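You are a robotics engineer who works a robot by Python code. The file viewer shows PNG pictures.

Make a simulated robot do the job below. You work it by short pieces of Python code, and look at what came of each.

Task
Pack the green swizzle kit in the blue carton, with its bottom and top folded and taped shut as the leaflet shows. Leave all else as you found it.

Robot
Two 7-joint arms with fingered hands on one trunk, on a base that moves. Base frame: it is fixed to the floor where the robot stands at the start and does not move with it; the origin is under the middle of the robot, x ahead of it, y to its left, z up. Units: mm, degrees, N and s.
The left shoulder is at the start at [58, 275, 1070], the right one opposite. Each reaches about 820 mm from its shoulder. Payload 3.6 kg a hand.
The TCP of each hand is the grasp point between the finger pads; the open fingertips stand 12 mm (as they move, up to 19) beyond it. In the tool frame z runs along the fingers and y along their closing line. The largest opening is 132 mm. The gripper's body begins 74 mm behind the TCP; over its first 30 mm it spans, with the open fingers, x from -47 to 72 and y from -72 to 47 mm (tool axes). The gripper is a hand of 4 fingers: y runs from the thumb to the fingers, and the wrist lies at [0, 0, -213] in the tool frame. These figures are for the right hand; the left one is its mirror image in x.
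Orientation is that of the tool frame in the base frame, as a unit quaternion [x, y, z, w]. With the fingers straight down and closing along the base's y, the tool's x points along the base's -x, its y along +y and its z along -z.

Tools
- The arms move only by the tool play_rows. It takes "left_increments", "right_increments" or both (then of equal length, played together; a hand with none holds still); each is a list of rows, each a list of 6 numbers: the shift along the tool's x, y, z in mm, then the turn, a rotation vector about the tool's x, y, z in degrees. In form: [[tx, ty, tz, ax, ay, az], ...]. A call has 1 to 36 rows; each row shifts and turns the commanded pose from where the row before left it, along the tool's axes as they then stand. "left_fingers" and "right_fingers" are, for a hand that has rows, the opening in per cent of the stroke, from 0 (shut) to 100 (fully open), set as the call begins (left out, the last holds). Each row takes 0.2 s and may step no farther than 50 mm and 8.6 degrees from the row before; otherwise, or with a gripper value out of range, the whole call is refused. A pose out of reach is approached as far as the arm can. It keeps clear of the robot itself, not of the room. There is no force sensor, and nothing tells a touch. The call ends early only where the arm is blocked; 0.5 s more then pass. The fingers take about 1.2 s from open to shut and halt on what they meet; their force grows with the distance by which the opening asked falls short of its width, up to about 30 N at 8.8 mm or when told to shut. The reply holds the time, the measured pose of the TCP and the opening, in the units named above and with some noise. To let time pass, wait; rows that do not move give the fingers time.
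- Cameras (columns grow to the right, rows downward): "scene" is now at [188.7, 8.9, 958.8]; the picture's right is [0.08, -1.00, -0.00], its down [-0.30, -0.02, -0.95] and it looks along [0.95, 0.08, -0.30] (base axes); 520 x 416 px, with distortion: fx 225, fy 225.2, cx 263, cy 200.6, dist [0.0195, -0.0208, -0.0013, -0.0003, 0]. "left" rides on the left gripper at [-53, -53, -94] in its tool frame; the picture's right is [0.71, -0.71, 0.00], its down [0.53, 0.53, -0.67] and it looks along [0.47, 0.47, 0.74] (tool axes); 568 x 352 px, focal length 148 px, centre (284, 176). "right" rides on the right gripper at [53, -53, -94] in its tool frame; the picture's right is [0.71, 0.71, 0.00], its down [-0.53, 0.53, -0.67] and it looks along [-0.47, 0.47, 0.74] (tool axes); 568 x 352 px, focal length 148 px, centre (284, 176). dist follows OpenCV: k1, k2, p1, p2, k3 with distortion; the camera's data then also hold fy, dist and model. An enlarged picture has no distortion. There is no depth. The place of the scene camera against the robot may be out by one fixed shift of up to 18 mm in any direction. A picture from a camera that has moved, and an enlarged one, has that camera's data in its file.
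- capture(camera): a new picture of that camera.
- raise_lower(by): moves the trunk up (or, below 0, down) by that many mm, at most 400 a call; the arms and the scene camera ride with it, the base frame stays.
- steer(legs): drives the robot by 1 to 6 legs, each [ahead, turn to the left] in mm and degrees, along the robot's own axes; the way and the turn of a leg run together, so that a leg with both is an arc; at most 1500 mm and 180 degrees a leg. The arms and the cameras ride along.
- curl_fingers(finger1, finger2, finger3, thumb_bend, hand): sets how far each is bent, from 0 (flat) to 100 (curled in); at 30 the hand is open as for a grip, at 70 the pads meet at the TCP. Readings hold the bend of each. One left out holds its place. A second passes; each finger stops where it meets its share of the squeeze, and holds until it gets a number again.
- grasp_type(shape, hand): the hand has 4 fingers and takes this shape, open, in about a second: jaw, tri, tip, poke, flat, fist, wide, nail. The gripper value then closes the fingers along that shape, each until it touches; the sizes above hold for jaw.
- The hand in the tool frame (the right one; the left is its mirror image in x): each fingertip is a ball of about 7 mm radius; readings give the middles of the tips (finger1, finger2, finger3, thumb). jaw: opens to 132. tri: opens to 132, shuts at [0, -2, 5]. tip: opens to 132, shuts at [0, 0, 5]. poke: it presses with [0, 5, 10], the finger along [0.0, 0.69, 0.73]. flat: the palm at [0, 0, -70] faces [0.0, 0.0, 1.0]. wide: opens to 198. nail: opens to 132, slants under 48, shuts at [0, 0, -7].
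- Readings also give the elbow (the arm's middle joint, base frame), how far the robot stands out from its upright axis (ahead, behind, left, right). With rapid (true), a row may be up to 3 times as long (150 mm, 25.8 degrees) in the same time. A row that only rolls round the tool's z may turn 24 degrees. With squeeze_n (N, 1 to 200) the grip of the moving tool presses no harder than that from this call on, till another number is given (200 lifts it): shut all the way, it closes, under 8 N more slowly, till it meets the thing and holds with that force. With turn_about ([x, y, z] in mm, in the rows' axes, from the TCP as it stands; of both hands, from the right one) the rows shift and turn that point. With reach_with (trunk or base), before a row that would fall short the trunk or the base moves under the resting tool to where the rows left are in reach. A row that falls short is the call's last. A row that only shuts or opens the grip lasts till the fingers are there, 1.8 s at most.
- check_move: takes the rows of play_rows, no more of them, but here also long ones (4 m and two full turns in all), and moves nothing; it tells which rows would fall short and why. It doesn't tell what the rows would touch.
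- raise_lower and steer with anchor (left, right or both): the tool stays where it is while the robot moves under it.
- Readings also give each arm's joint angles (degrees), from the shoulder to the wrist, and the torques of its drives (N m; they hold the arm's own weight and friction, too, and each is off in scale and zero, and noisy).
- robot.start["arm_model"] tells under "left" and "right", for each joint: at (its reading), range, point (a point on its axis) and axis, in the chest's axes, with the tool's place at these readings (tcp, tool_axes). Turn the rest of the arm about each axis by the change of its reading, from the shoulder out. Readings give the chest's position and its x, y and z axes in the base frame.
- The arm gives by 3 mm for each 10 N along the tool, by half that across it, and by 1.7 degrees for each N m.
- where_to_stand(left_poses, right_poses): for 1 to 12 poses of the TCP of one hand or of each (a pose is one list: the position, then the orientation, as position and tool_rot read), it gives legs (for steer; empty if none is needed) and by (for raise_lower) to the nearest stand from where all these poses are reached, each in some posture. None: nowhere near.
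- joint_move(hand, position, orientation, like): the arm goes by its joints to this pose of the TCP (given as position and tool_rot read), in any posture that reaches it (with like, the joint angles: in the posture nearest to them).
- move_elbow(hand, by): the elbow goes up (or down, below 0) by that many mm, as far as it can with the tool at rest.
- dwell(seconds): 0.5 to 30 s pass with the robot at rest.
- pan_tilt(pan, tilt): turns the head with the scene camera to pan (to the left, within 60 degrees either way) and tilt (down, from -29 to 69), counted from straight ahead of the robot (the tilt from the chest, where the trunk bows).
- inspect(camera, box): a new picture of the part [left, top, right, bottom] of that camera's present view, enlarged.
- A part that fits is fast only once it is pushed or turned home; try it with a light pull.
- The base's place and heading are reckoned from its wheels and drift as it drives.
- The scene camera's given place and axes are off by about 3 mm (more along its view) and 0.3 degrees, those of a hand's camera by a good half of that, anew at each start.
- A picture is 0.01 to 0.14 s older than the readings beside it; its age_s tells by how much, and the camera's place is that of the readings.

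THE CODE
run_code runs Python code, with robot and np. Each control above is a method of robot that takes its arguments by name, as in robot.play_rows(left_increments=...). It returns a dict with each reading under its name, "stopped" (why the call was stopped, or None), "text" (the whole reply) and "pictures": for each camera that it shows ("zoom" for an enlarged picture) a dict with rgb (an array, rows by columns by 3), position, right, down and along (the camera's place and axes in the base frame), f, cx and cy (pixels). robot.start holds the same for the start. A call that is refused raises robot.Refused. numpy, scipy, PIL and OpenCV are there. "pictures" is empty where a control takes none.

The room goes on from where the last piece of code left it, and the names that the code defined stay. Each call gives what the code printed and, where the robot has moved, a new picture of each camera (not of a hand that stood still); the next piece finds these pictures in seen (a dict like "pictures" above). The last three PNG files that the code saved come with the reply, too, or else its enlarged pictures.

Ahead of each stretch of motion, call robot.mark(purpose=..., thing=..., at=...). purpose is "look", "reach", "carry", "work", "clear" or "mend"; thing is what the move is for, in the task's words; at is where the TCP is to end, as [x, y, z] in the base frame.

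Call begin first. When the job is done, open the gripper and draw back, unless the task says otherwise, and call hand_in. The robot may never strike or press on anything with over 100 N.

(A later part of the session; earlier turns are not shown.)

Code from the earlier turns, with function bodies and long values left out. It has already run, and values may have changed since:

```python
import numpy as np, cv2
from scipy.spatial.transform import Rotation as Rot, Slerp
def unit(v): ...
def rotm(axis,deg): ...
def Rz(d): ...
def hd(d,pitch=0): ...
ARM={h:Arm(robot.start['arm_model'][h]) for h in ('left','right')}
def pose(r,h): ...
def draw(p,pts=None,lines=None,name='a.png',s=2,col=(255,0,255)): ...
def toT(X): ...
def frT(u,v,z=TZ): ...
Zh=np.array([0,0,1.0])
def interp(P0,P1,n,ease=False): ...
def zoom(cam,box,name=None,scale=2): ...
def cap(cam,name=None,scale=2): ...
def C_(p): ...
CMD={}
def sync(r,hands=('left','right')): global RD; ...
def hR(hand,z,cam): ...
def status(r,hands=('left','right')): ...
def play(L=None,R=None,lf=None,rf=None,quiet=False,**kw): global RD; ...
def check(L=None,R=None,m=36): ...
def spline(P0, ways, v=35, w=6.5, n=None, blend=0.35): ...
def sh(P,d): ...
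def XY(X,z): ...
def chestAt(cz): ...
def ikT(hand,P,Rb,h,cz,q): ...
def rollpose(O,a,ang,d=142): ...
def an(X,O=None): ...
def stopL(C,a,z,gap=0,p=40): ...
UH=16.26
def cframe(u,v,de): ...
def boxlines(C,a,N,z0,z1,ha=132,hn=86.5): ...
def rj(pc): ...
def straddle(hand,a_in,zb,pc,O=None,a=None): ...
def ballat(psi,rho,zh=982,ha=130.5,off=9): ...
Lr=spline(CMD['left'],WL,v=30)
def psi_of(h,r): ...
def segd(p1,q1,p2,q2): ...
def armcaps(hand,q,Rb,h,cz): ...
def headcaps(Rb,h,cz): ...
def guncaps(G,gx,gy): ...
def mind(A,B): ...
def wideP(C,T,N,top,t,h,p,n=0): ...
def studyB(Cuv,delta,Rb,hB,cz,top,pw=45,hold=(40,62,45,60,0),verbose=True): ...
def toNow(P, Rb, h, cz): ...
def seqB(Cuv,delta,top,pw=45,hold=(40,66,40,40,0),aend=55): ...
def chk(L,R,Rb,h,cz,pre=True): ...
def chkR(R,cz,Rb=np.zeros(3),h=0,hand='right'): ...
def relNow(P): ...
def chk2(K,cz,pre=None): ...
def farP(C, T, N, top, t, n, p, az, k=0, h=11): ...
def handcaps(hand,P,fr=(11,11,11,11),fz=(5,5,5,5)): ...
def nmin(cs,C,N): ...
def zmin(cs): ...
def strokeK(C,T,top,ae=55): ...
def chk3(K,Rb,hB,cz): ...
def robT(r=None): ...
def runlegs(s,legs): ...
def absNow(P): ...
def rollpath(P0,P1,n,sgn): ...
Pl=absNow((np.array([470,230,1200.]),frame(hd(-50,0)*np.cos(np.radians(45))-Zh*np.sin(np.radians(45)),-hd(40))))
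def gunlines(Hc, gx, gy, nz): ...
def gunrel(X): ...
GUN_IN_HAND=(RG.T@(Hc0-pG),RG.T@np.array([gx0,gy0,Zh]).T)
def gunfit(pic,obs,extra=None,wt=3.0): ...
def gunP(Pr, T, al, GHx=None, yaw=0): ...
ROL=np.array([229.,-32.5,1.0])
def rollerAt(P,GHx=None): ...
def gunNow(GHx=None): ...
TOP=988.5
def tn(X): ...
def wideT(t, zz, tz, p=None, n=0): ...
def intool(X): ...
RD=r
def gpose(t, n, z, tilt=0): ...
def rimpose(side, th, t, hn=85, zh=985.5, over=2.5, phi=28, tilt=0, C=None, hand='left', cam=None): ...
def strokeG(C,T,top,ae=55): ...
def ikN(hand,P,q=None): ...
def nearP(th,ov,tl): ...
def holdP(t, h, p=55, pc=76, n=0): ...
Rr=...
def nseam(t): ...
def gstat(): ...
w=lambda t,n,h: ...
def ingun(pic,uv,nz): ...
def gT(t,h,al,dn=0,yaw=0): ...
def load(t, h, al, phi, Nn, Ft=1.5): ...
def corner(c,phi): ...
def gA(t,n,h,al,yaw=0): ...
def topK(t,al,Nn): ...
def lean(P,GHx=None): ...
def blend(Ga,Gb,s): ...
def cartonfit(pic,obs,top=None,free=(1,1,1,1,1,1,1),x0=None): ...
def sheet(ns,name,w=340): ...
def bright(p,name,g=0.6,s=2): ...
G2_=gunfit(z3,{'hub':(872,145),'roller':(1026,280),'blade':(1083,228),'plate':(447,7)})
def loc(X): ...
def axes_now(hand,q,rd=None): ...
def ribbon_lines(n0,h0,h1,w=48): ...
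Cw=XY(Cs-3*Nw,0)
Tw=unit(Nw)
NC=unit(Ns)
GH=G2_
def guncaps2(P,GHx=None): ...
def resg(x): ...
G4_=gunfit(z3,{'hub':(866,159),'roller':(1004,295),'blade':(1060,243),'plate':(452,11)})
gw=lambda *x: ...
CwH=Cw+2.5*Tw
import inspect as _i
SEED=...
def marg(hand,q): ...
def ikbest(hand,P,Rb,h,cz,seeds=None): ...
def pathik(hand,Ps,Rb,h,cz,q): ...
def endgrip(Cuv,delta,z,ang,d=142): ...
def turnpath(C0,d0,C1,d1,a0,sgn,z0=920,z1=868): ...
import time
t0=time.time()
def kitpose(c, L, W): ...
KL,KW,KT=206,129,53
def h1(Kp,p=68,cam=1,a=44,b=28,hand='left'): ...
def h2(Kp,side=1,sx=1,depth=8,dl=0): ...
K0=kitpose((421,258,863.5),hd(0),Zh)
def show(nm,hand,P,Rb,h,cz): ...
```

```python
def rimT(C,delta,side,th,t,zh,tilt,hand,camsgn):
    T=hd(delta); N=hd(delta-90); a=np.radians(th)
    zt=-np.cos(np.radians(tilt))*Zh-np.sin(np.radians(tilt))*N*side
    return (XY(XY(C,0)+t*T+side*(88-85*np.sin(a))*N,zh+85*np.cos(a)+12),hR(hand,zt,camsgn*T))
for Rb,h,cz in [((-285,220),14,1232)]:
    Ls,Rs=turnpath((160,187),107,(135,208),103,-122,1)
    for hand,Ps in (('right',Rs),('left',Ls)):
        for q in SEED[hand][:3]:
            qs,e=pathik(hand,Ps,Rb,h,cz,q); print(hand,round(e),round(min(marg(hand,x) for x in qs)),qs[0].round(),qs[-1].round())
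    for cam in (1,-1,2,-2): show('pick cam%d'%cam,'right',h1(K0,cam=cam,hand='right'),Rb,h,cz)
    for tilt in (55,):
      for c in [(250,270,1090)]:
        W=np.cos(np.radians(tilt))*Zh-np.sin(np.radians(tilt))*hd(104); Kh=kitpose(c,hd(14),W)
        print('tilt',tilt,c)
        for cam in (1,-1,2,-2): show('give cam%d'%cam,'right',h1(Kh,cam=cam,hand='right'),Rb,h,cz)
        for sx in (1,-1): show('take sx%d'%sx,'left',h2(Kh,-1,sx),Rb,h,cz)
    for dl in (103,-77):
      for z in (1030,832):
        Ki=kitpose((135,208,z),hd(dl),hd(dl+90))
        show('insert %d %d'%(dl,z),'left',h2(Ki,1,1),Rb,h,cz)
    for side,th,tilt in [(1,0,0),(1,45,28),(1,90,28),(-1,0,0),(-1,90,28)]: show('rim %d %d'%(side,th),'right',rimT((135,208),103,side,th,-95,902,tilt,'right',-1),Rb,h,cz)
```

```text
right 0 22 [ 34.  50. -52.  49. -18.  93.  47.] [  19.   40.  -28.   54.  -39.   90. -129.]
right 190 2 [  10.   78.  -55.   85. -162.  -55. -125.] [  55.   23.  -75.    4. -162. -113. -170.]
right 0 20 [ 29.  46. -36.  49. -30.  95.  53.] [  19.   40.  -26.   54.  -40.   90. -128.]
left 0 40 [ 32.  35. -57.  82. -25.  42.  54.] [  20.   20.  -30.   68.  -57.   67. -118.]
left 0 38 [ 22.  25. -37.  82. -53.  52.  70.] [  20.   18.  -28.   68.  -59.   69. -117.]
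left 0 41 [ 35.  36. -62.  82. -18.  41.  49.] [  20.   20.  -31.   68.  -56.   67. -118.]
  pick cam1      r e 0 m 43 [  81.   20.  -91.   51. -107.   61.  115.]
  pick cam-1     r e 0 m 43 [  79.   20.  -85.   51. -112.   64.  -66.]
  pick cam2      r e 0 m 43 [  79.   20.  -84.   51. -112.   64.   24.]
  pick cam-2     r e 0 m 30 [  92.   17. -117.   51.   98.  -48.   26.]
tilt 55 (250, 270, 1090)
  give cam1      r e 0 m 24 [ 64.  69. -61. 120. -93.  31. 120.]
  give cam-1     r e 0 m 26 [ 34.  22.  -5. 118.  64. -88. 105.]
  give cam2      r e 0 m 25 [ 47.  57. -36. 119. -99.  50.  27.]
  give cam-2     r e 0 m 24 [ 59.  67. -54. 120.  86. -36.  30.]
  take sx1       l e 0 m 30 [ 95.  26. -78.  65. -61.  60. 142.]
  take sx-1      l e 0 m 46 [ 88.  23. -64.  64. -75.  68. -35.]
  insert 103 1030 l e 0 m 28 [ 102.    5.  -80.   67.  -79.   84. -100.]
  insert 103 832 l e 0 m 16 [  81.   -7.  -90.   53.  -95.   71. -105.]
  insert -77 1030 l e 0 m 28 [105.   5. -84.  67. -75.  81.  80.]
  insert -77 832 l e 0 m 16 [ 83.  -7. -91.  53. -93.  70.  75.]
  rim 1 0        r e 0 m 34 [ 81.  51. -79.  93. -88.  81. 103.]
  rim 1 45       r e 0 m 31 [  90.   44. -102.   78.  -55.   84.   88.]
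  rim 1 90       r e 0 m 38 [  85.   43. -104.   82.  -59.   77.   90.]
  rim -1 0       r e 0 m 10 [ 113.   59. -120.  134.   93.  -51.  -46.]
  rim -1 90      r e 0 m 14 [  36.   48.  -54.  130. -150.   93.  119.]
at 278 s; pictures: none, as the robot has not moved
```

```python
def boxd(X,box):
    c,Rb_,hs=box; q=np.abs(Rb_.T@(X-c))-hs; return np.linalg.norm(np.maximum(q,0))+min(q.max(),0)
def capbox(Cs_,box):
    return min((round(min(boxd(a+(b-a)*s,box) for s in np.linspace(0,1,7))-r_),nm) for nm,a,b,r_ in Cs_)
def cbox(C,T,z0,z1,ha=134,hn=87): return (XY(C,(z0+z1)/2),np.array([T,np.cross(Zh,T),Zh]).T,np.array([ha,hn,(z1-z0)/2]))
TABLE=(np.array([0,0,699.]),np.eye(3),np.array([5000,5000,100.]))
def simclear(L,R,boxes={},gun=False,fl=(11,)*4,fr=(11,)*4,every=1,extra=None):
    x,y,h=RD['robot x, y, heading']; cz=RD['chest position'][2]
    n=max(len(L or []),len(R or [])); q={k:np.array(RD[k+'_joint angles']) for k in('left','right')}; res={}
    def upd(k,v,i):
        if k not in res or v[0]<res[k][0][0]: res[k]=(v,i)
    for i in range(0,n,every):
        Cs_={}
        for hand,Ps,fo in (('left',L,fl),('right',R,fr)):
            P=CMD[hand] if not Ps else Ps[min(i,len(Ps)-1)]
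            q[hand],e=ikN(hand,P,q[hand])[:2]; upd('ik '+hand,(-round(e),),i); upd('margin '+hand,(round(marg(hand,q[hand])),),i)
            Cs_[hand]=handcaps(hand,P,fo)+armcaps(hand,q[hand],(x,y),h,cz)
            if hand=='right' and gun: Cs_[hand]=Cs_[hand]+guncaps2(P)
            if extra and hand in extra: Cs_[hand]=Cs_[hand]+extra[hand](P)
            if Ps:
                upd(hand+'-body',mind([c for c in Cs_[hand] if c[0]!='upper'],headcaps((x,y),h,cz)),i)
                for k,b in boxes.items(): upd(hand+'-'+k,capbox(Cs_[hand],b),i)
        upd('L-R',mind(Cs_['left'],Cs_['right']),i)
    for k,v in res.items(): print('  ',k,v)
    print('   q end',q['left'].round(),q['right'].round())
GHOME=XY(frT(np.array([237,427,0.])),827.5); 
def gunflat(G,head,GHx=None,pitch=0):
    o,Rg=GH if GHx is None else GHx; gx=hd(head); Rw=np.array([gx,np.cross(Zh,gx),Zh]).T; Rw=Rw@rotm([0,1,0],pitch); R=Rw@Rg.T
    return (G-R@o,R)
def relAt(P,st):   # base-frame pose -> pose in the axes of a robot standing at table stand st
    o=XY(frT(np.array([st[0],st[1],0.])),0); h=st[2]+UH; return (Rz(h).T@(P[0]-o),Rz(h).T@P[1])
stA=(-282,480,7.2)
GH=blend(G2_,G4_,0.5)
Ph=gunflat(GHOME,32.7); Pr=absNow(relAt(Ph,stA)); Pr=(XY(Pr[0],1085),Pr[1]); print(GHOME,Pr[0],tn(Pr[0]))
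# left hand parks pointing to the right, 30 degrees down, as it will take the end wall
zl_=hd(-90,0)*np.cos(np.radians(35))-Zh*np.sin(np.radians(35)); 
cl2=unit(np.cos(np.radians(-122))*hd(0)+np.sin(np.radians(-122))*unit(Zh-zl_*(Zh@zl_)))
Pl=absNow((np.array([420,260,1240.]),hR('left',zl_,cl2)))
L0=CMD['left']; R0_=CMD['right']
WLs=[sh(L0,30*Zh+15*NC),(L0[0]+110*Zh+70*NC+90*Tw,L0[1]),Pl]
R1_=gA(185,-2,-25,34); R2_=gA(205,-2,40,40)
Lr=spline(L0,WLs,v=35,w=7.5); Rr=spline(R0_,[R1_,R2_],v=20)
print(len(Lr),len(Rr),np.degrees(Rot.from_matrix(Pl[1]@L0[1].T).magnitude()))
BC=cbox(CwH,Tw,799,TOP)
simclear(Lr,Rr,{'carton':BC},gun=True,fr=(21,)*4)
```

```text
Traceback (most recent call last):
  File "code206", line 26, in <module>
    GHOME=XY(frT(np.array([237,427,0.])),827.5);
             ~~~^^^^^^^^^^^^^^^^^^^^^^^^
TypeError: frT() missing 1 required positional argument: 'v'
at 278 s; pictures: none, as the robot has not moved
```

```python
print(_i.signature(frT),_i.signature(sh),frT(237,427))
GHOME=XY(frT(237,427),827.5)
def gunflat(G,head,GHx=None,pitch=0):
    o,Rg=GH if GHx is None else GHx; gx=hd(head); Rw=np.array([gx,np.cross(Zh,gx),Zh]).T; Rw=Rw@rotm([0,1,0],pitch); R=Rw@Rg.T
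    return (G-R@o,R)
def relAt(P,st):   # base-frame pose -> pose in the axes of a robot standing at table stand st
    o=XY(frT(st[0],st[1]),0); h=st[2]+UH; return (Rz(h).T@(P[0]-o),Rz(h).T@P[1])
stA=(-282,480,7.2)
GH=blend(G2_,G4_,0.5)
Ph=gunflat(GHOME,32.7); Pr=absNow(relAt(Ph,stA)); Pr=(XY(Pr[0],1085),Pr[1]); print(GHOME,Pr[0],tn(Pr[0]))
zl_=hd(-90,0)*np.cos(np.radians(35))-Zh*np.sin(np.radians(35)); 
cl2=unit(np.cos(np.radians(-122))*hd(0)+np.sin(np.radians(-122))*unit(Zh-zl_*(Zh@zl_)))
Pl=absNow((np.array([420,260,1240.]),hR('left',zl_,cl2)))
L0=CMD['left']; R0_=CMD['right']
WLs=[(L0[0]+30*Zh+15*NC,L0[1]),(L0[0]+110*Zh+70*NC+90*Tw,L0[1]),Pl]
R1_=gA(185,-2,-25,34); R2_=gA(205,-2,40,40)
Lr=spline(L0,WLs,v=35,w=7.5); Rr=spline(R0_,[R1_,R2_],v=20)
print(len(Lr),len(Rr),np.degrees(Rot.from_matrix(Pl[1]@L0[1].T).magnitude()))
BC=cbox(CwH,Tw,799,TOP)
simclear(Lr,Rr,{'carton':BC},gun=True,fr=(21,)*4)
```

```text
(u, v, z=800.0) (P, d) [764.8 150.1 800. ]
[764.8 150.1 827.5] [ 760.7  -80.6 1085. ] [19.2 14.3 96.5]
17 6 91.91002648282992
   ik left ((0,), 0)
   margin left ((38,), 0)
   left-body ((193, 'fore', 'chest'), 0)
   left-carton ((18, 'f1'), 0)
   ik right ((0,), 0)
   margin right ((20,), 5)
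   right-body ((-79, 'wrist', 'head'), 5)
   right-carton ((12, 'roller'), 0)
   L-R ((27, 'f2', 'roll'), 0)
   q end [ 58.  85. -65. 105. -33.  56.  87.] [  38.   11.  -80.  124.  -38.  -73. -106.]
at 278 s; pictures: none, as the robot has not moved
```

```python
Pr=(XY(frT(185,420),1085),Ph[1])
R1_=gA(180,-2,-38,34)
def slerpP(A,B_,s,dp=0): return (A[0]*(1-s)+B_[0]*s+dp,A[1]@Rot.from_rotvec(Rot.from_matrix(A[1].T@B_[1]).as_rotvec()*s).as_matrix())
Ra=interp(R0_,R1_,5,True)
Rb_=spline(R1_,[slerpP(R1_,Pr,0.5,15*Tw+10*Zh),Pr],v=25,w=7)
Rr=Ra+Rb_
Lr=spline(L0,WLs,v=38,w=7.5)
print(len(Lr),len(Rr))
KIT=cbox(frT(421,258),hd(UH),799,928,103,27)
simclear(Lr,Rr,{'carton':BC,'kit':KIT},gun=True,fr=(21,)*4)
```

```text
17 28
   ik left ((0,), 0)
   margin left ((38,), 0)
   left-body ((195, 'fore', 'chest'), 0)
   left-carton ((19, 'f1'), 0)
   left-kit ((124, 'f1'), 0)
   ik right ((0,), 0)
   margin right ((23,), 27)
   right-body ((-3, 'wrist', 'head'), 4)
   right-carton ((-22, 'roller'), 8)
   right-kit ((107, 'roller'), 13)
   L-R ((28, 'f2', 'roll'), 0)
   q end [ 56.  85. -63. 105. -34.  57.  88.] [ 91.  -0. -92.  54. -86.  72. -99.]
at 278 s; pictures: none, as the robot has not moved
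```

```python
print(tn(R1_[0]),tn(Pr[0]))
def pitched(P,a,X): 
    Rm=rotm(Tw,a); Rm=Rm if (Rm@P[1][:,2])[2]<0 else rotm(Tw,-a)
    return (XY(Cw+X[0]*Tw+X[1]*NC,TOP+X[2]),Rm@P[1])
R1_=gA(180,-2,-40,34)
Rr=interp(R0_,R1_,4,True)+spline(R1_,[pitched(R1_,35,(275,20,150)),pitched(R1_,70,(255,60,135)),Pr],v=30,w=7.5)
print(len(Rr))
simclear(Lr,Rr,{'carton':BC,'kit':KIT},gun=True,fr=(21,)*4)
print(check(Lr+[Lr[-1]]*(len(Rr)-len(Lr)),Rr))
```

```text
[271.9  -3.8 156.1] [218.5  92.2  96.5]
33
   ik left ((0,), 0)
   margin left ((38,), 0)
   left-body ((195, 'fore', 'chest'), 0)
   left-carton ((19, 'f1'), 0)
   left-kit ((124, 'f1'), 0)
   ik right ((-259,), 24)
   margin right ((2,), 19)
   right-body ((-27, 'wrist', 'head'), 6)
   right-carton ((4, 'roller'), 0)
   right-kit ((120, 'roller'), 24)
   L-R ((16, 'f1', 'handle'), 11)
   q end [ 56.  85. -63. 105. -34.  57.  88.] [ 91.  -0. -92.  54. -86.  72. -99.]
right hand would fall short: row 21, 22, 23, 24, 25, 26, 27, 28, 29, 30, 31, 32, 33 (row 21: joint 7 at its end (1 is at the shoulder); short by 2.0 mm and 4.0 degrees; the last pose is in reach with the trunk moved by -150.0 mm; with reach_with the robot looks for a place from which the rows are in reach) (33 rows)
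False
at 278 s; pictures: scene
```

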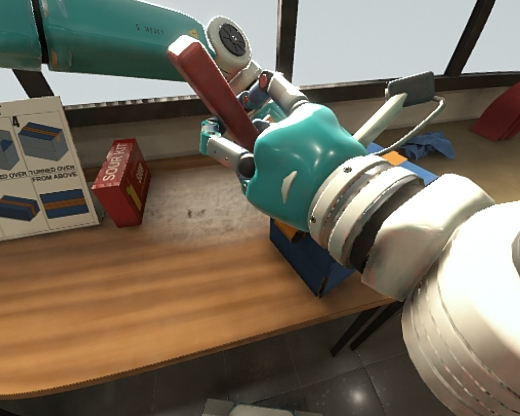

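```python
for name,mk in [('a',lambda:spline(R1_,[slerpP(R1_,Pr,0.3,45*Tw+15*Zh+10*NC),slerpP(R1_,Pr,0.65,25*Tw+20*Zh),Pr],v=30,w=7.5)),
                ('b',lambda:spline(R1_,[slerpP(R1_,Pr,0.3,45*Tw+0*Zh+25*NC),slerpP(R1_,Pr,0.65,25*Tw+0*Zh+10*NC),Pr],v=30,w=7.5))]:
    Rr=interp(R0_,R1_,4,True)+mk(); print(name,len(Rr))
    simclear(Lr,Rr,{'carton':BC},gun=True,fr=(21,)*4)
    print(check(Lr+[Lr[-1]]*(len(Rr)-len(Lr)),Rr))
    q=RD['right_joint angles']
    for i,P in enumerate(Rr):
        q=ikN('right',P,q)[0]
        if i%3==0: print('    ',i,q.round(),tn(rollerAt(P)).round())
```

```text
a 25
   ik left ((0,), 0)
   margin left ((38,), 0)
   left-body ((195, 'fore', 'chest'), 0)
   left-carton ((19, 'f1'), 0)
   ik right ((0,), 0)
   margin right ((23,), 24)
   right-body ((-2, 'wrist', 'head'), 3)
   right-carton ((-10, 'roller'), 7)
   L-R ((28, 'f2', 'roll'), 0)
   q end [ 56.  85. -63. 105. -34.  57.  88.] [ 91.  -0. -92.  54. -86.  72. -99.]
right hand would fall short: row 25 (row 25: the arm would meet the robot's body; short by 4.0 mm and 3.0 degrees; the last pose is in reach with the trunk moved by -150.0 mm; with reach_with the robot looks for a place from which the rows are in reach) (25 rows)
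False
     0 [ 41.  27. -86. 119. -45. -61. -77.] [154.  -1. -45.]
     3 [ 31.  20. -80. 118. -46. -57. -92.] [180.  -2. -40.]
     6 [  49.   25.  -86.  118.  -29.  -51. -100.] [148.  33. -11.]
     9 [  70.   27.  -96.  115.  -14.  -40. -104.] [128.  80.  26.]
     12 [  91.   26. -107.  108.   -3.  -23. -107.] [108. 129.  63.]
     15 [ 108.   19. -120.   98.  -11.   -3.  -98.] [104. 180.  95.]
     18 [  97.   19. -102.   86.  -73.   33.  -62.] [118. 230. 112.]
     21 [ 88.  11. -88.  71. -84.  61. -80.] [147. 274. 111.]
     24 [ 91.  -0. -92.  54. -86.  72. -99.] [184. 304.  95.]
b 25
   ik left ((0,), 0)
   margin left ((38,), 0)
   left-body ((195, 'fore', 'chest'), 0)
   left-carton ((19, 'f1'), 0)
   ik right ((0,), 0)
   margin right ((23,), 24)
   right-body ((-2, 'wrist', 'head'), 3)
   right-carton ((-17, 'roller'), 7)
   L-R ((28, 'f2', 'roll'), 0)
   q end [ 56.  85. -63. 105. -34.  57.  88.] [ 91.  -0. -92.  54. -86.  72. -99.]
every row is in reach (25 rows)
True
     0 [ 41.  27. -86. 119. -45. -61. -77.] [154.  -1. -45.]
     3 [ 31.  20. -80. 118. -46. -57. -92.] [180.  -2. -40.]
     6 [ 48.  24. -86. 115. -30. -49. -99.] [148.  40. -18.]
     9 [  69.   25.  -96.  110.  -15.  -38. -103.] [128.  93.  13.]
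     12 [  89.   24. -108.  103.   -5.  -21. -106.] [108. 143.  46.]
     15 [ 105.   17. -120.   94.  -14.   -2.  -96.] [104. 192.  76.]
     18 [  92.   18. -100.   82.  -76.   35.  -63.] [118. 239.  96.]
     21 [ 87.  10. -88.  69. -85.  61. -81.] [147. 278. 103.]
     24 [ 91.  -0. -92.  54. -86.  72. -99.] [184. 304.  95.]
at 278 s; pictures: scene
```

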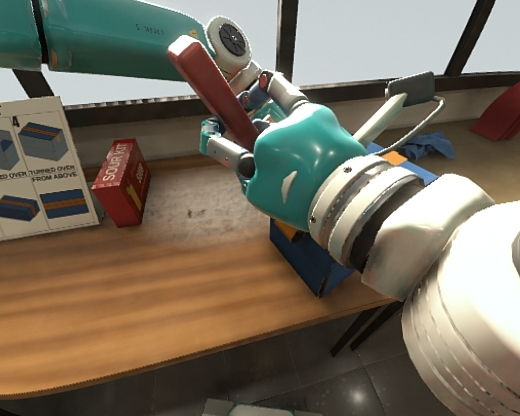

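```python
Pr=absNow(relAt(Ph,stA)); Pr=(XY(Pr[0],1095),Pr[1])
R1_=gA(176,-2,-40,34)
for name,mk in [('a',lambda:spline(R1_,[pitched(R1_,30,(258,15,160)),pitched(R1_,62,(180,25,150)),Pr],v=32,w=7.5)),
                ('b',lambda:spline(R1_,[pitched(R1_,30,(255,30,150)),pitched(R1_,60,(150,35,150)),Pr],v=32,w=7.5))]:
    Rr=interp(R0_,R1_,5,True)+mk(); print(name,len(Rr))
    simclear(Lr,Rr,{'carton':BC},gun=True,fr=(21,)*4)
    print(check(Lr+[Lr[-1]]*(len(Rr)-len(Lr)),Rr))
    q=RD['right_joint angles']
    for i,P in enumerate(Rr):
        q=ikN('right',P,q)[0]
        if i%3==0: print('    ',i,q.round(),tn(rollerAt(P)).round(),capbox(guncaps2(P),BC))
```

```text
a 30
   ik left ((0,), 0)
   margin left ((38,), 0)
   left-body ((195, 'fore', 'chest'), 0)
   left-carton ((19, 'f1'), 0)
   ik right ((-150,), 21)
   margin right ((2,), 19)
   right-body ((-19, 'wrist', 'head'), 6)
   right-carton ((-5, 'roller'), 10)
   L-R ((28, 'f2', 'roll'), 0)
   q end [ 56.  85. -63. 105. -34.  57.  88.] [ 86.  31. -92.  75. -89.  72. -82.]
right hand would fall short: row 21, 22, 23, 24, 25, 26, 27, 28, 29, 30 (row 21: joint 7 at its end (1 is at the shoulder); short by 10.0 mm and 7.0 degrees; another posture of the arm reaches the last pose; with reach_with the robot looks for a place from which the rows are in reach) (30 rows)
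False
     0 [ 41.  27. -86. 119. -45. -61. -77.] [151.  -1. -45.] (1, 'roller')
     3 [ 31.  21. -79. 118. -46. -56. -90.] [172.  -2. -41.] (22, 'roller')
     6 [ 41.  20. -78. 123. -20. -69. -99.] [171. -42. -31.] (21, 'roller')
     9 [ 68.  24. -81. 121.  20. -75. -90.] [149. -97.   0.] (-1, 'roller')
     12 [  85.   29.  -86.  109.   56.  -63. -101.] [  94. -136.   44.] (29, 'roller')
     15 [  89.   32.  -91.  102.   74.  -56. -130.] [  11. -115.   67.] (34, 'roller')
     18 [  90.   34.  -94.   96.   85.  -54. -163.] [-65. -59.  80.] (44, 'roller')
     21 [ 114.   44. -119.  100.   84.  -39. -170.] [-115.   12.   93.] (57, 'roller')
     24 [ 91.  33. -97.  83. -82.  60. -42.] [-135.   85.  103.] (66, 'roller')
     27 [ 85.  32. -90.  78. -88.  70. -66.] [-128.  151.  107.] (78, 'plate')
b 29
   ik left ((0,), 0)
   margin left ((38,), 0)
   left-body ((195, 'fore', 'chest'), 0)
   left-carton ((19, 'f1'), 0)
   ik right ((-155,), 21)
   margin right ((2,), 18)
   right-body ((-13, 'wrist', 'head'), 6)
   right-carton ((-15, 'roller'), 9)
   L-R ((28, 'f2', 'roll'), 0)
   q end [ 56.  85. -63. 105. -34.  57.  88.] [ 86.  31. -92.  75. -89.  72. -82.]
right hand would fall short: row 20, 21, 22, 23, 24, 25, 26, 27, 28, 29 (row 20: joint 7 at its end (1 is at the shoulder); short by 9.0 mm and 7.0 degrees; another posture of the arm reaches the last pose; with reach_with the robot looks for a place from which the rows are in reach) (29 rows)
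False
     0 [ 41.  27. -86. 119. -45. -61. -77.] [151.  -1. -45.] (1, 'roller')
     3 [ 31.  21. -79. 118. -46. -56. -90.] [172.  -2. -41.] (22, 'roller')
     6 [ 42.  20. -78. 121. -19. -68. -98.] [170. -35. -36.] (20, 'roller')
     9 [ 68.  25. -81. 117.  22. -71. -92.] [135. -86.  -5.] (-15, 'roller')
     12 [  84.   33.  -87.  106.   60.  -59. -109.] [  56. -123.   44.] (19, 'roller')
     15 [  90.   35.  -93.   99.   77.  -52. -140.] [-31. -94.  65.] (29, 'roller')
     18 [  99.   36. -107.   94.   93.  -43. -170.] [-98. -35.  80.] (44, 'roller')
     21 [ 130.   31. -145.  100.   92.  -14. -170.] [-136.   36.   95.] (58, 'roller')
     24 [ 86.  33. -91.  81. -86.  66. -51.] [-143.  108.  104.] (71, 'roller')
     27 [ 85.  31. -91.  76. -88.  71. -75.] [-122.  169.  106.] (76, 'plate')
at 278 s; pictures: scene
```

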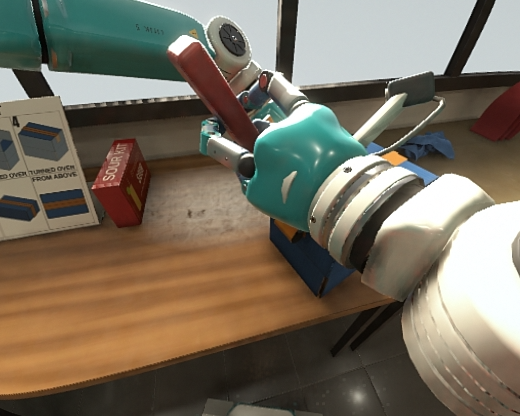

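```python
def byroller(R,X):
    return (XY(Cw+X[0]*Tw+X[1]*NC,TOP+X[2])-R@(GH[0]+GH[1]@ROL),R)
print(tn(rollerAt(Pr)),np.degrees(Rot.from_matrix(Pr[1]@R1_[1].T).magnitude()))
for name,ws in [('a',[(0.15,(172,40,-8)),(0.3,(140,80,42)),(0.62,(5,150,88))]),('b',[(0.15,(172,50,-10)),(0.3,(140,100,38)),(0.62,(10,175,80))])]:
    Rr=interp(R0_,R1_,5,True)+spline(R1_,[byroller(slerpP(R1_,Pr,s)[1],X) for s,X in ws]+[Pr],v=32,w=7.5); print(name,len(Rr))
    simclear(Lr,Rr,{'carton':BC},gun=True,fr=(21,)*4)
    ok=check(Lr+[Lr[-1]]*(len(Rr)-len(Lr)),Rr)
    q=RD['right_joint angles']
    for i,P in enumerate(Rr):
        q=ikN('right',P,q)[0]
        if i%3==0: print('    ',i,q.round(),tn(rollerAt(P)).round(),tn(P[0]).round(),capbox(guncaps2(P),BC))
    if ok: break
```

```text
[-110.4  185.6  104.6] 136.99740830413623
a 24
   ik left ((0,), 0)
   margin left ((38,), 0)
   left-body ((195, 'fore', 'chest'), 0)
   left-carton ((19, 'f1'), 0)
   ik right ((0,), 0)
   margin right ((20,), 16)
   right-body ((-3, 'wrist', 'head'), 5)
   right-carton ((1, 'roller'), 0)
   L-R ((18, 'f2', 'plate'), 9)
   q end [ 57.  85. -63. 105. -34.  57.  88.] [ 86.  31. -92.  75. -89.  72. -82.]
every row is in reach (24 rows)
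     0 [ 41.  27. -86. 119. -45. -61. -77.] [151.  -1. -45.] [235.  -3. 153.] (1, 'roller')
     3 [ 31.  21. -79. 118. -46. -56. -90.] [172.  -2. -41.] [262.  -4. 154.] (22, 'roller')
     6 [ 45.  20. -83. 116. -29. -57. -99.] [171.  26. -18.] [293.  25. 159.] (18, 'roller')
     9 [  72.   22.  -91.  113.   -4.  -49. -102.] [144.  68.  28.] [304.  56. 170.] (13, 'roller')
     12 [  94.   26. -105.  107.   14.  -27. -108.] [ 81. 102.  60.] [265.  66. 163.] (45, 'roller')
     15 [ 112.   21. -126.   96.    6.   -0.  -96.] [ 17. 138.  83.] [210.  68. 148.] (79, 'roller')
     18 [ 92.  31. -98.  87. -78.  42. -50.] [-40. 162. 100.] [142.  53. 132.] (89, 'roll')
     21 [ 84.  32. -88.  79. -86.  66. -70.] [-87. 178. 107.] [ 68.  30. 117.] (81, 'plate')
at 278 s; pictures: scene
```

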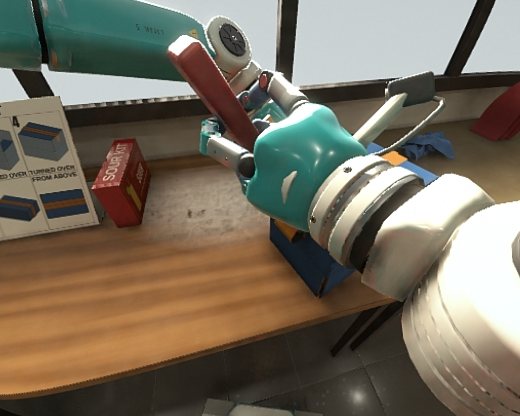

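```python
ws=[(0.15,(178,42,-5)),(0.3,(152,82,48)),(0.62,(15,150,92))]
Rr=interp(R0_,R1_,9,True)+spline(R1_,[byroller(slerpP(R1_,Pr,s)[1],X) for s,X in ws]+[Pr],v=32,w=7.5)
simclear(Lr,Rr,{'carton':BC},gun=True,fr=(21,)*4)
LL=Lr+[Lr[-1]]*(len(Rr)-len(Lr))
if check(LL,Rr):
    robot.mark(purpose='carry',thing='tape gun, back to its place on the table',at=Pr[0].round().tolist())
    r=play(LL,Rr,lf=41)
    ps=cap('scene','s.png'); z3=zoom('right',[360,100,568,352],'z3.png')
```

```text
ik left ((0,), 0)
   margin left ((38,), 0)
   left-body ((195, 'fore', 'chest'), 0)
   left-carton ((19, 'f1'), 0)
   ik right ((0,), 0)
   margin right ((19,), 20)
   right-body ((-7, 'wrist', 'head'), 10)
   right-carton ((-1, 'roller'), 0)
   L-R ((29, 'f2', 'roll'), 0)
   q end [ 56.  85. -63. 105. -34.  57.  88.] [ 86.  31. -92.  75. -89.  72. -82.]
every row is in reach (28 rows)
t=285.0 stopped=None
 left p=[ 684.7  304.1 1238.7] err=[-1.   2.6 -1.3] rot=[-0.4  0.   0.1] w=54.3 q=[ 51.  84. -55. 106. -36.  58.  90.]
     tq=[10.5, 8.59, 4.76, 0.48, 0.41, -0.05, 0.02]
 right p=[ 760.1  -79.5 1093.5] err=[-0.6  1.1 -1.5] rot=[-0.1 -0.2 -0.1] w=28.5 q=[ 115.   14. -145.   75.  -28.   39. -105.]
     tq=[15.82, 10.19, 1.55, -4.77, -0.12, -0.32, 0.06]
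at 285 s; pictures: scene, right, left, s.png, z3.png
```

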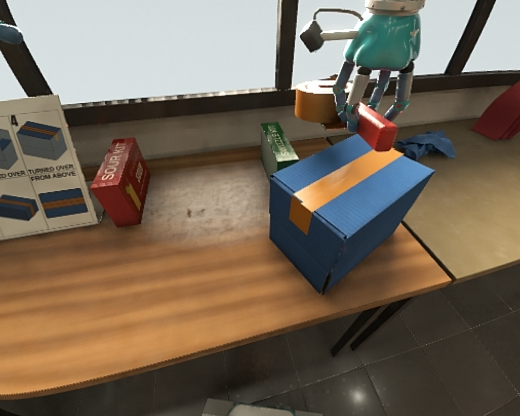

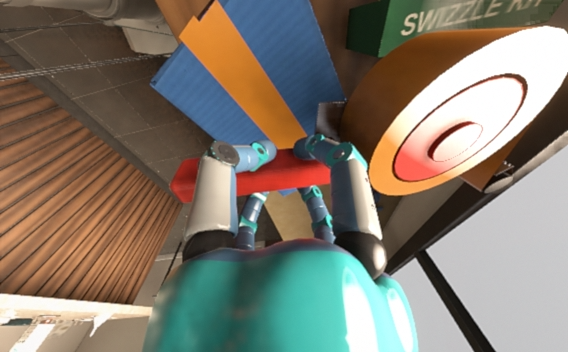

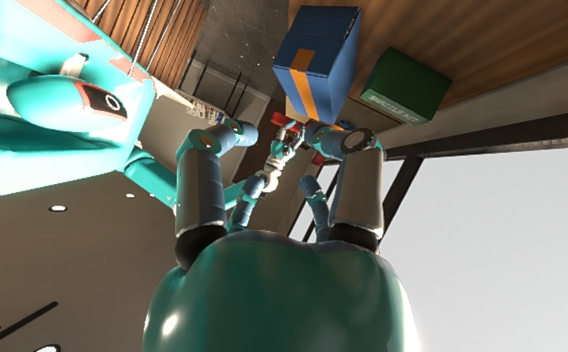

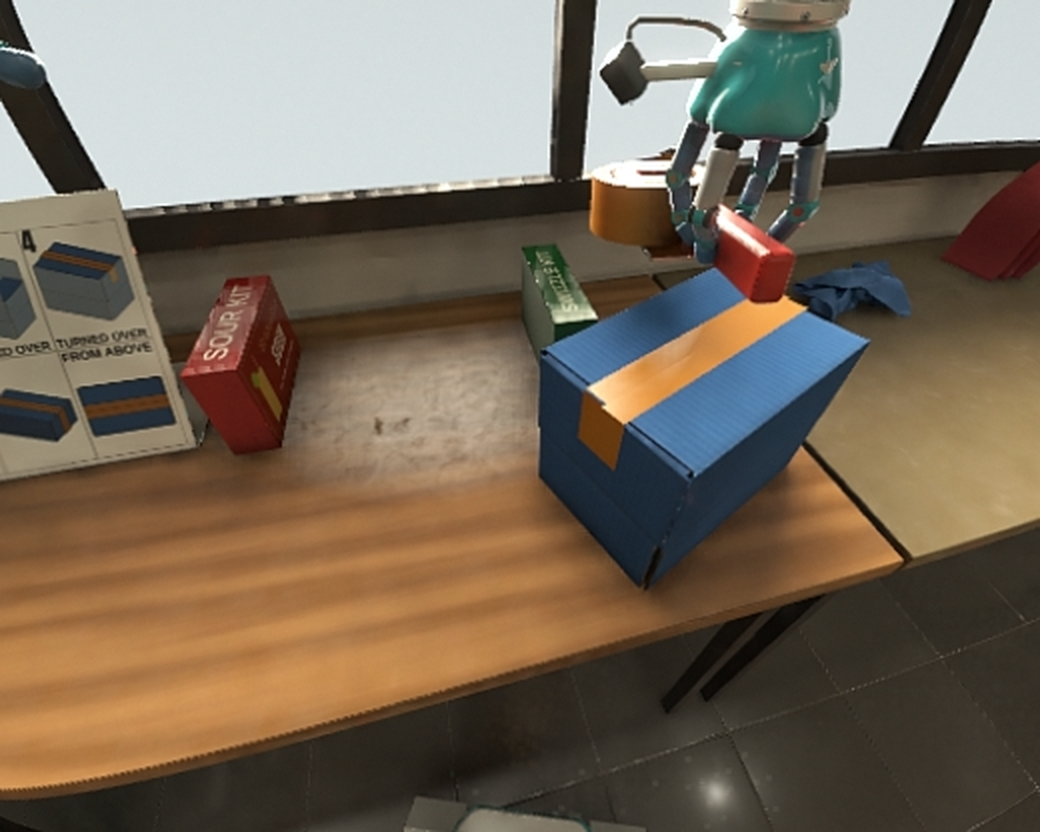

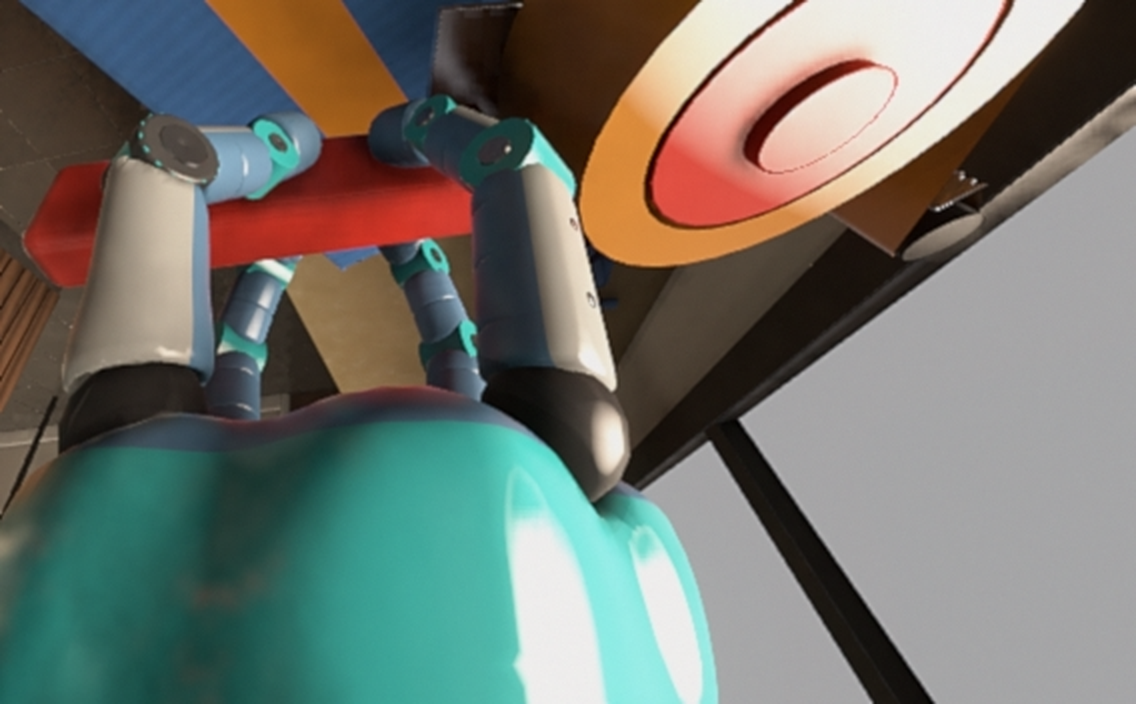

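```python
G5_=gunfit(z3,{'hub':(828,119),'roller':(942,236),'blade':(986,184),'plate':(440,8)})
PRm=pose(RD,'right'); Rw=PRm[1]@G5_[1]; print('gx',Rw[:,0].round(3)*100,'nz',Rw[:,2].round(3)*100,'origin',(PRm[0]+PRm[1]@G5_[0]).round(1),'roller',rollerAt(PRm,G5_).round(1))
print('grip point in gun',(G5_[1].T@(np.array([0,0,5.])-G5_[0])).round(1), RD['right_fingertips'])
draw(C_(z3),lines=gunNow(G5_),name='a.png')
```

```text
rot about gx,gy,nz [1.2 8.8 1.2] shift [-0.1 -0.2 -0.4] res [ 1.  -0.1  0.1  0.  -0.6  0.2 -0.8  0.1]
gx [ 99.2   7.4 -10.6] nz [10.4  3.  99.4] origin [ 745.   -81.4 1092.5] roller [ 974.7  -96.8 1069.9]
grip point in gun [15.8  0.6 -2.3] [[19.9, -0.3, 4.9], [0.0, 20.4, 4.9], [-21.1, 0.8, 5.1], [-0.4, -19.3, 4.2]]
at 285 s; pictures: a.png
```

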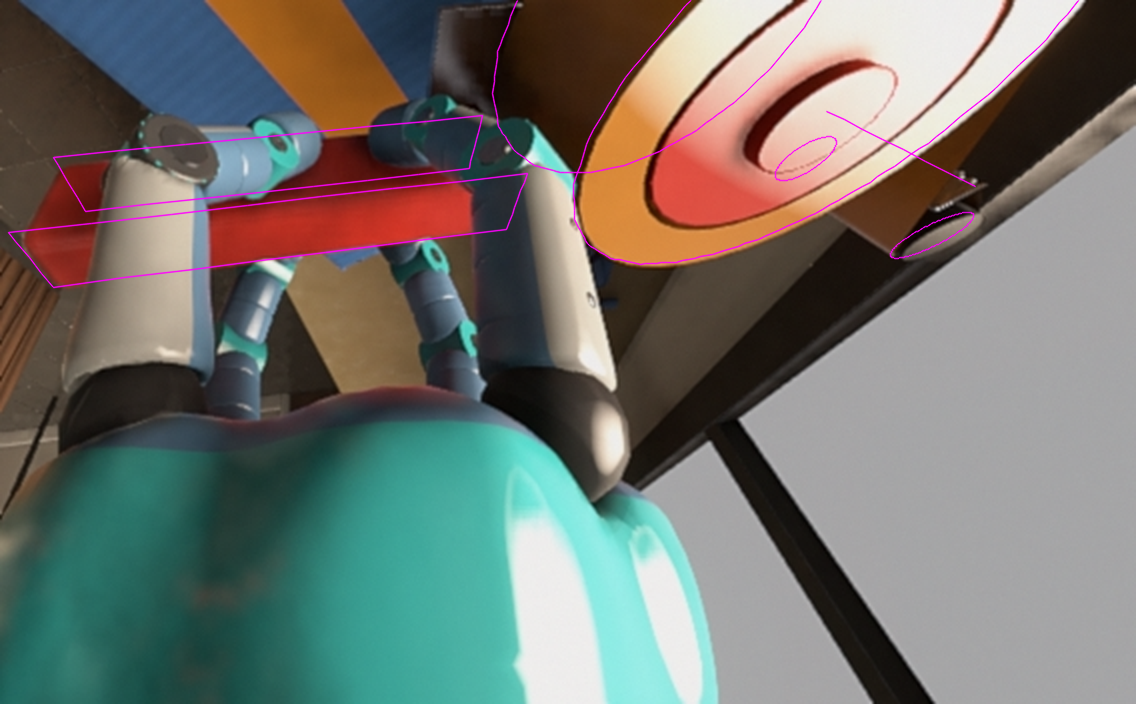

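```python
GH=G5_
robot.mark(purpose='carry',thing='tape gun, back to its place on the table',at=Ph[0].round().tolist())
RD=robot.steer(legs=[[0,28]]); print(RD['stopped'],robT(RD),toT(pose(RD,'right')[0]))
RD=robot.raise_lower(by=-156); print(RD['stopped'],robT(RD),toT(pose(RD,'right')[0]),RD['chest position'])
sync(RD); status(RD)
ps=cap('scene','s.png'); z3=zoom('right',[360,100,568,352],'z3.png')
```

```text
None [-274.7  473.9    6.7] [ 252.8  425.1 1094.2]
None [-274.8  473.9    6.7] [253.9 425.4 938.6] [259.5, 53.2, 1228.2]
t=290.0 stopped=None
 left p=[ 534.1  456.1 1083.8] err=[0. 0. 0.] rot=[0. 0. 0.] w=54.3 q=[ 48.  84. -50. 106. -38.  60.  92.]
     tq=[9.46, 9.5, 5.16, 0.28, 0.41, -0.02, 0.03]
 right p=[781.4 153.3 938.6] err=[0. 0. 0.] rot=[0. 0. 0.] w=28.8 q=[ 103.   27. -118.   77.  -66.   54.  -85.]
     tq=[15.62, 7.38, 4.55, -3.74, -0.17, -0.23, 0.03]
at 290 s; pictures: scene, right, left, s.png, z3.png
```

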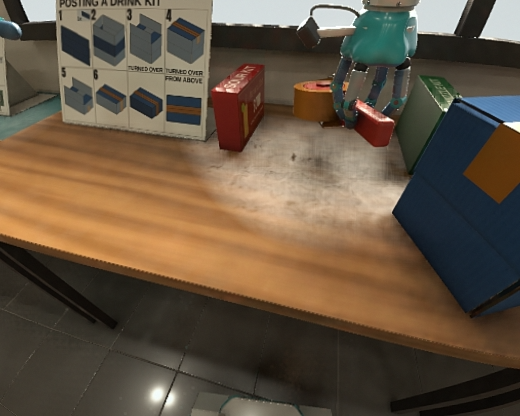

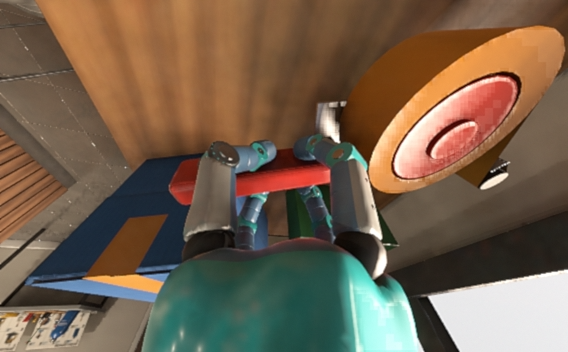

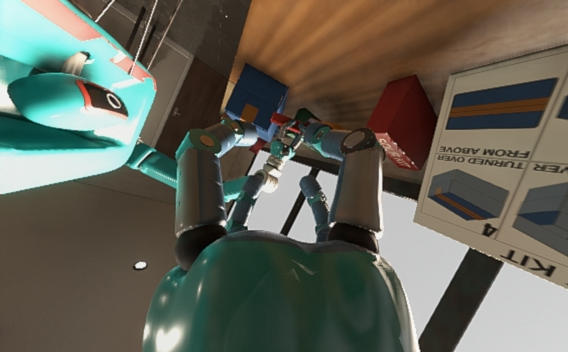

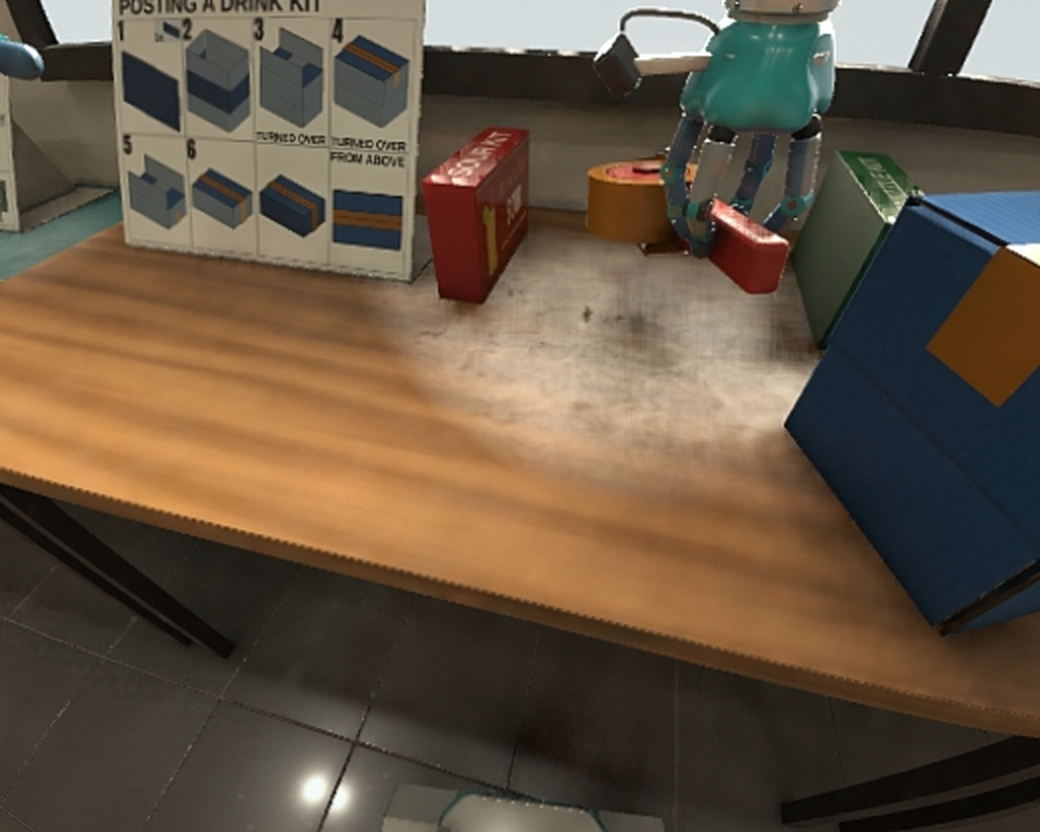

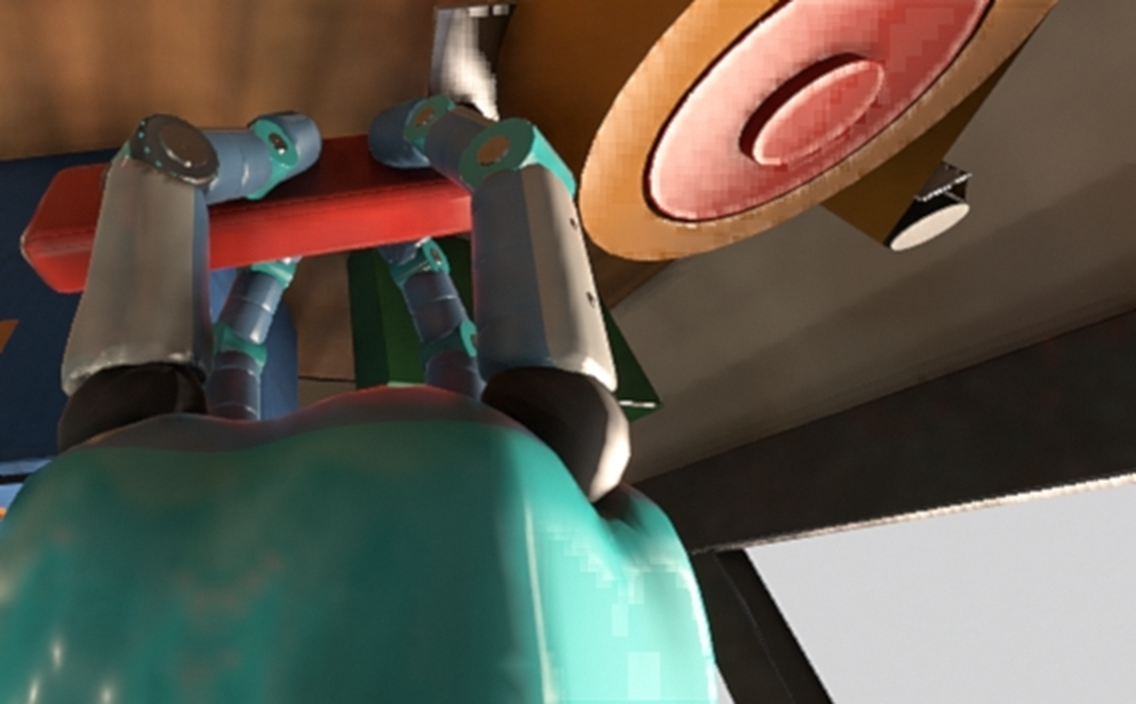

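```python
G6_=gunfit(z3,{'hub':(819,112),'roller':(930,227),'blade':(972,175),'plate':(437,8)})
Gp=blend(GUN_IN_HAND,G6_,0.7)
Pd=gunflat(XY(GHOME,828),32.7,Gp); print(Pd[0],Pd[1][:,2])
Rr=spline(CMD['right'],[(Pd[0]+25*Zh,Pd[1])],v=22,w=3)+interp((Pd[0]+25*Zh,Pd[1]),Pd,4,True)
simclear(None,Rr,{'carton':BC,'kit':KIT},gun=True,fr=(45,)*4)
robot.mark(purpose='carry',thing='tape gun, back to its place on the table',at=Pd[0].round().tolist())
r=play(None,Rr)
z3=zoom('right',[360,100,568,352],'z3.png'); z1=zoom('scene',[270,110,430,238],'z1.png')
```

```text
rot about gx,gy,nz [ 0.5 10.1  1.1] shift [-0.5  0.2 -0.7] res [ 1.2  0.   0.4 -0.1 -0.8  0.  -0.3  0.8]
[777.6 158.7 830.8] [ 0.1  0.1 -1. ]
   ik left ((0,), 0)
   margin left ((38,), 0)
   ik right ((0,), 0)
   margin right ((49,), 0)
   right-body ((224, 'fore', 'chest'), 7)
   right-carton ((30, 'f3p'), 0)
   right-kit ((106, 'f2p'), 1)
   L-R ((260, 'f3', 'cam'), 0)
   q end [ 54.  86. -60. 106. -34.  57.  89.] [  75.   26.  -93.   71. -102.   61.  -80.]
t=292.1 stopped=None
 right p=[777.4 159.8 831.4] err=[-0.2  1.1  0.6] rot=[ 0.5 -0.6 -0. ] w=28.8 q=[  91.   22. -121.   72.  -78.   41.  -78.]
     tq=[14.33, 6.93, 3.41, -1.58, 0.01, -0.12, 0.04]
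at 292 s; pictures: scene, right, z3.png, z1.png
```

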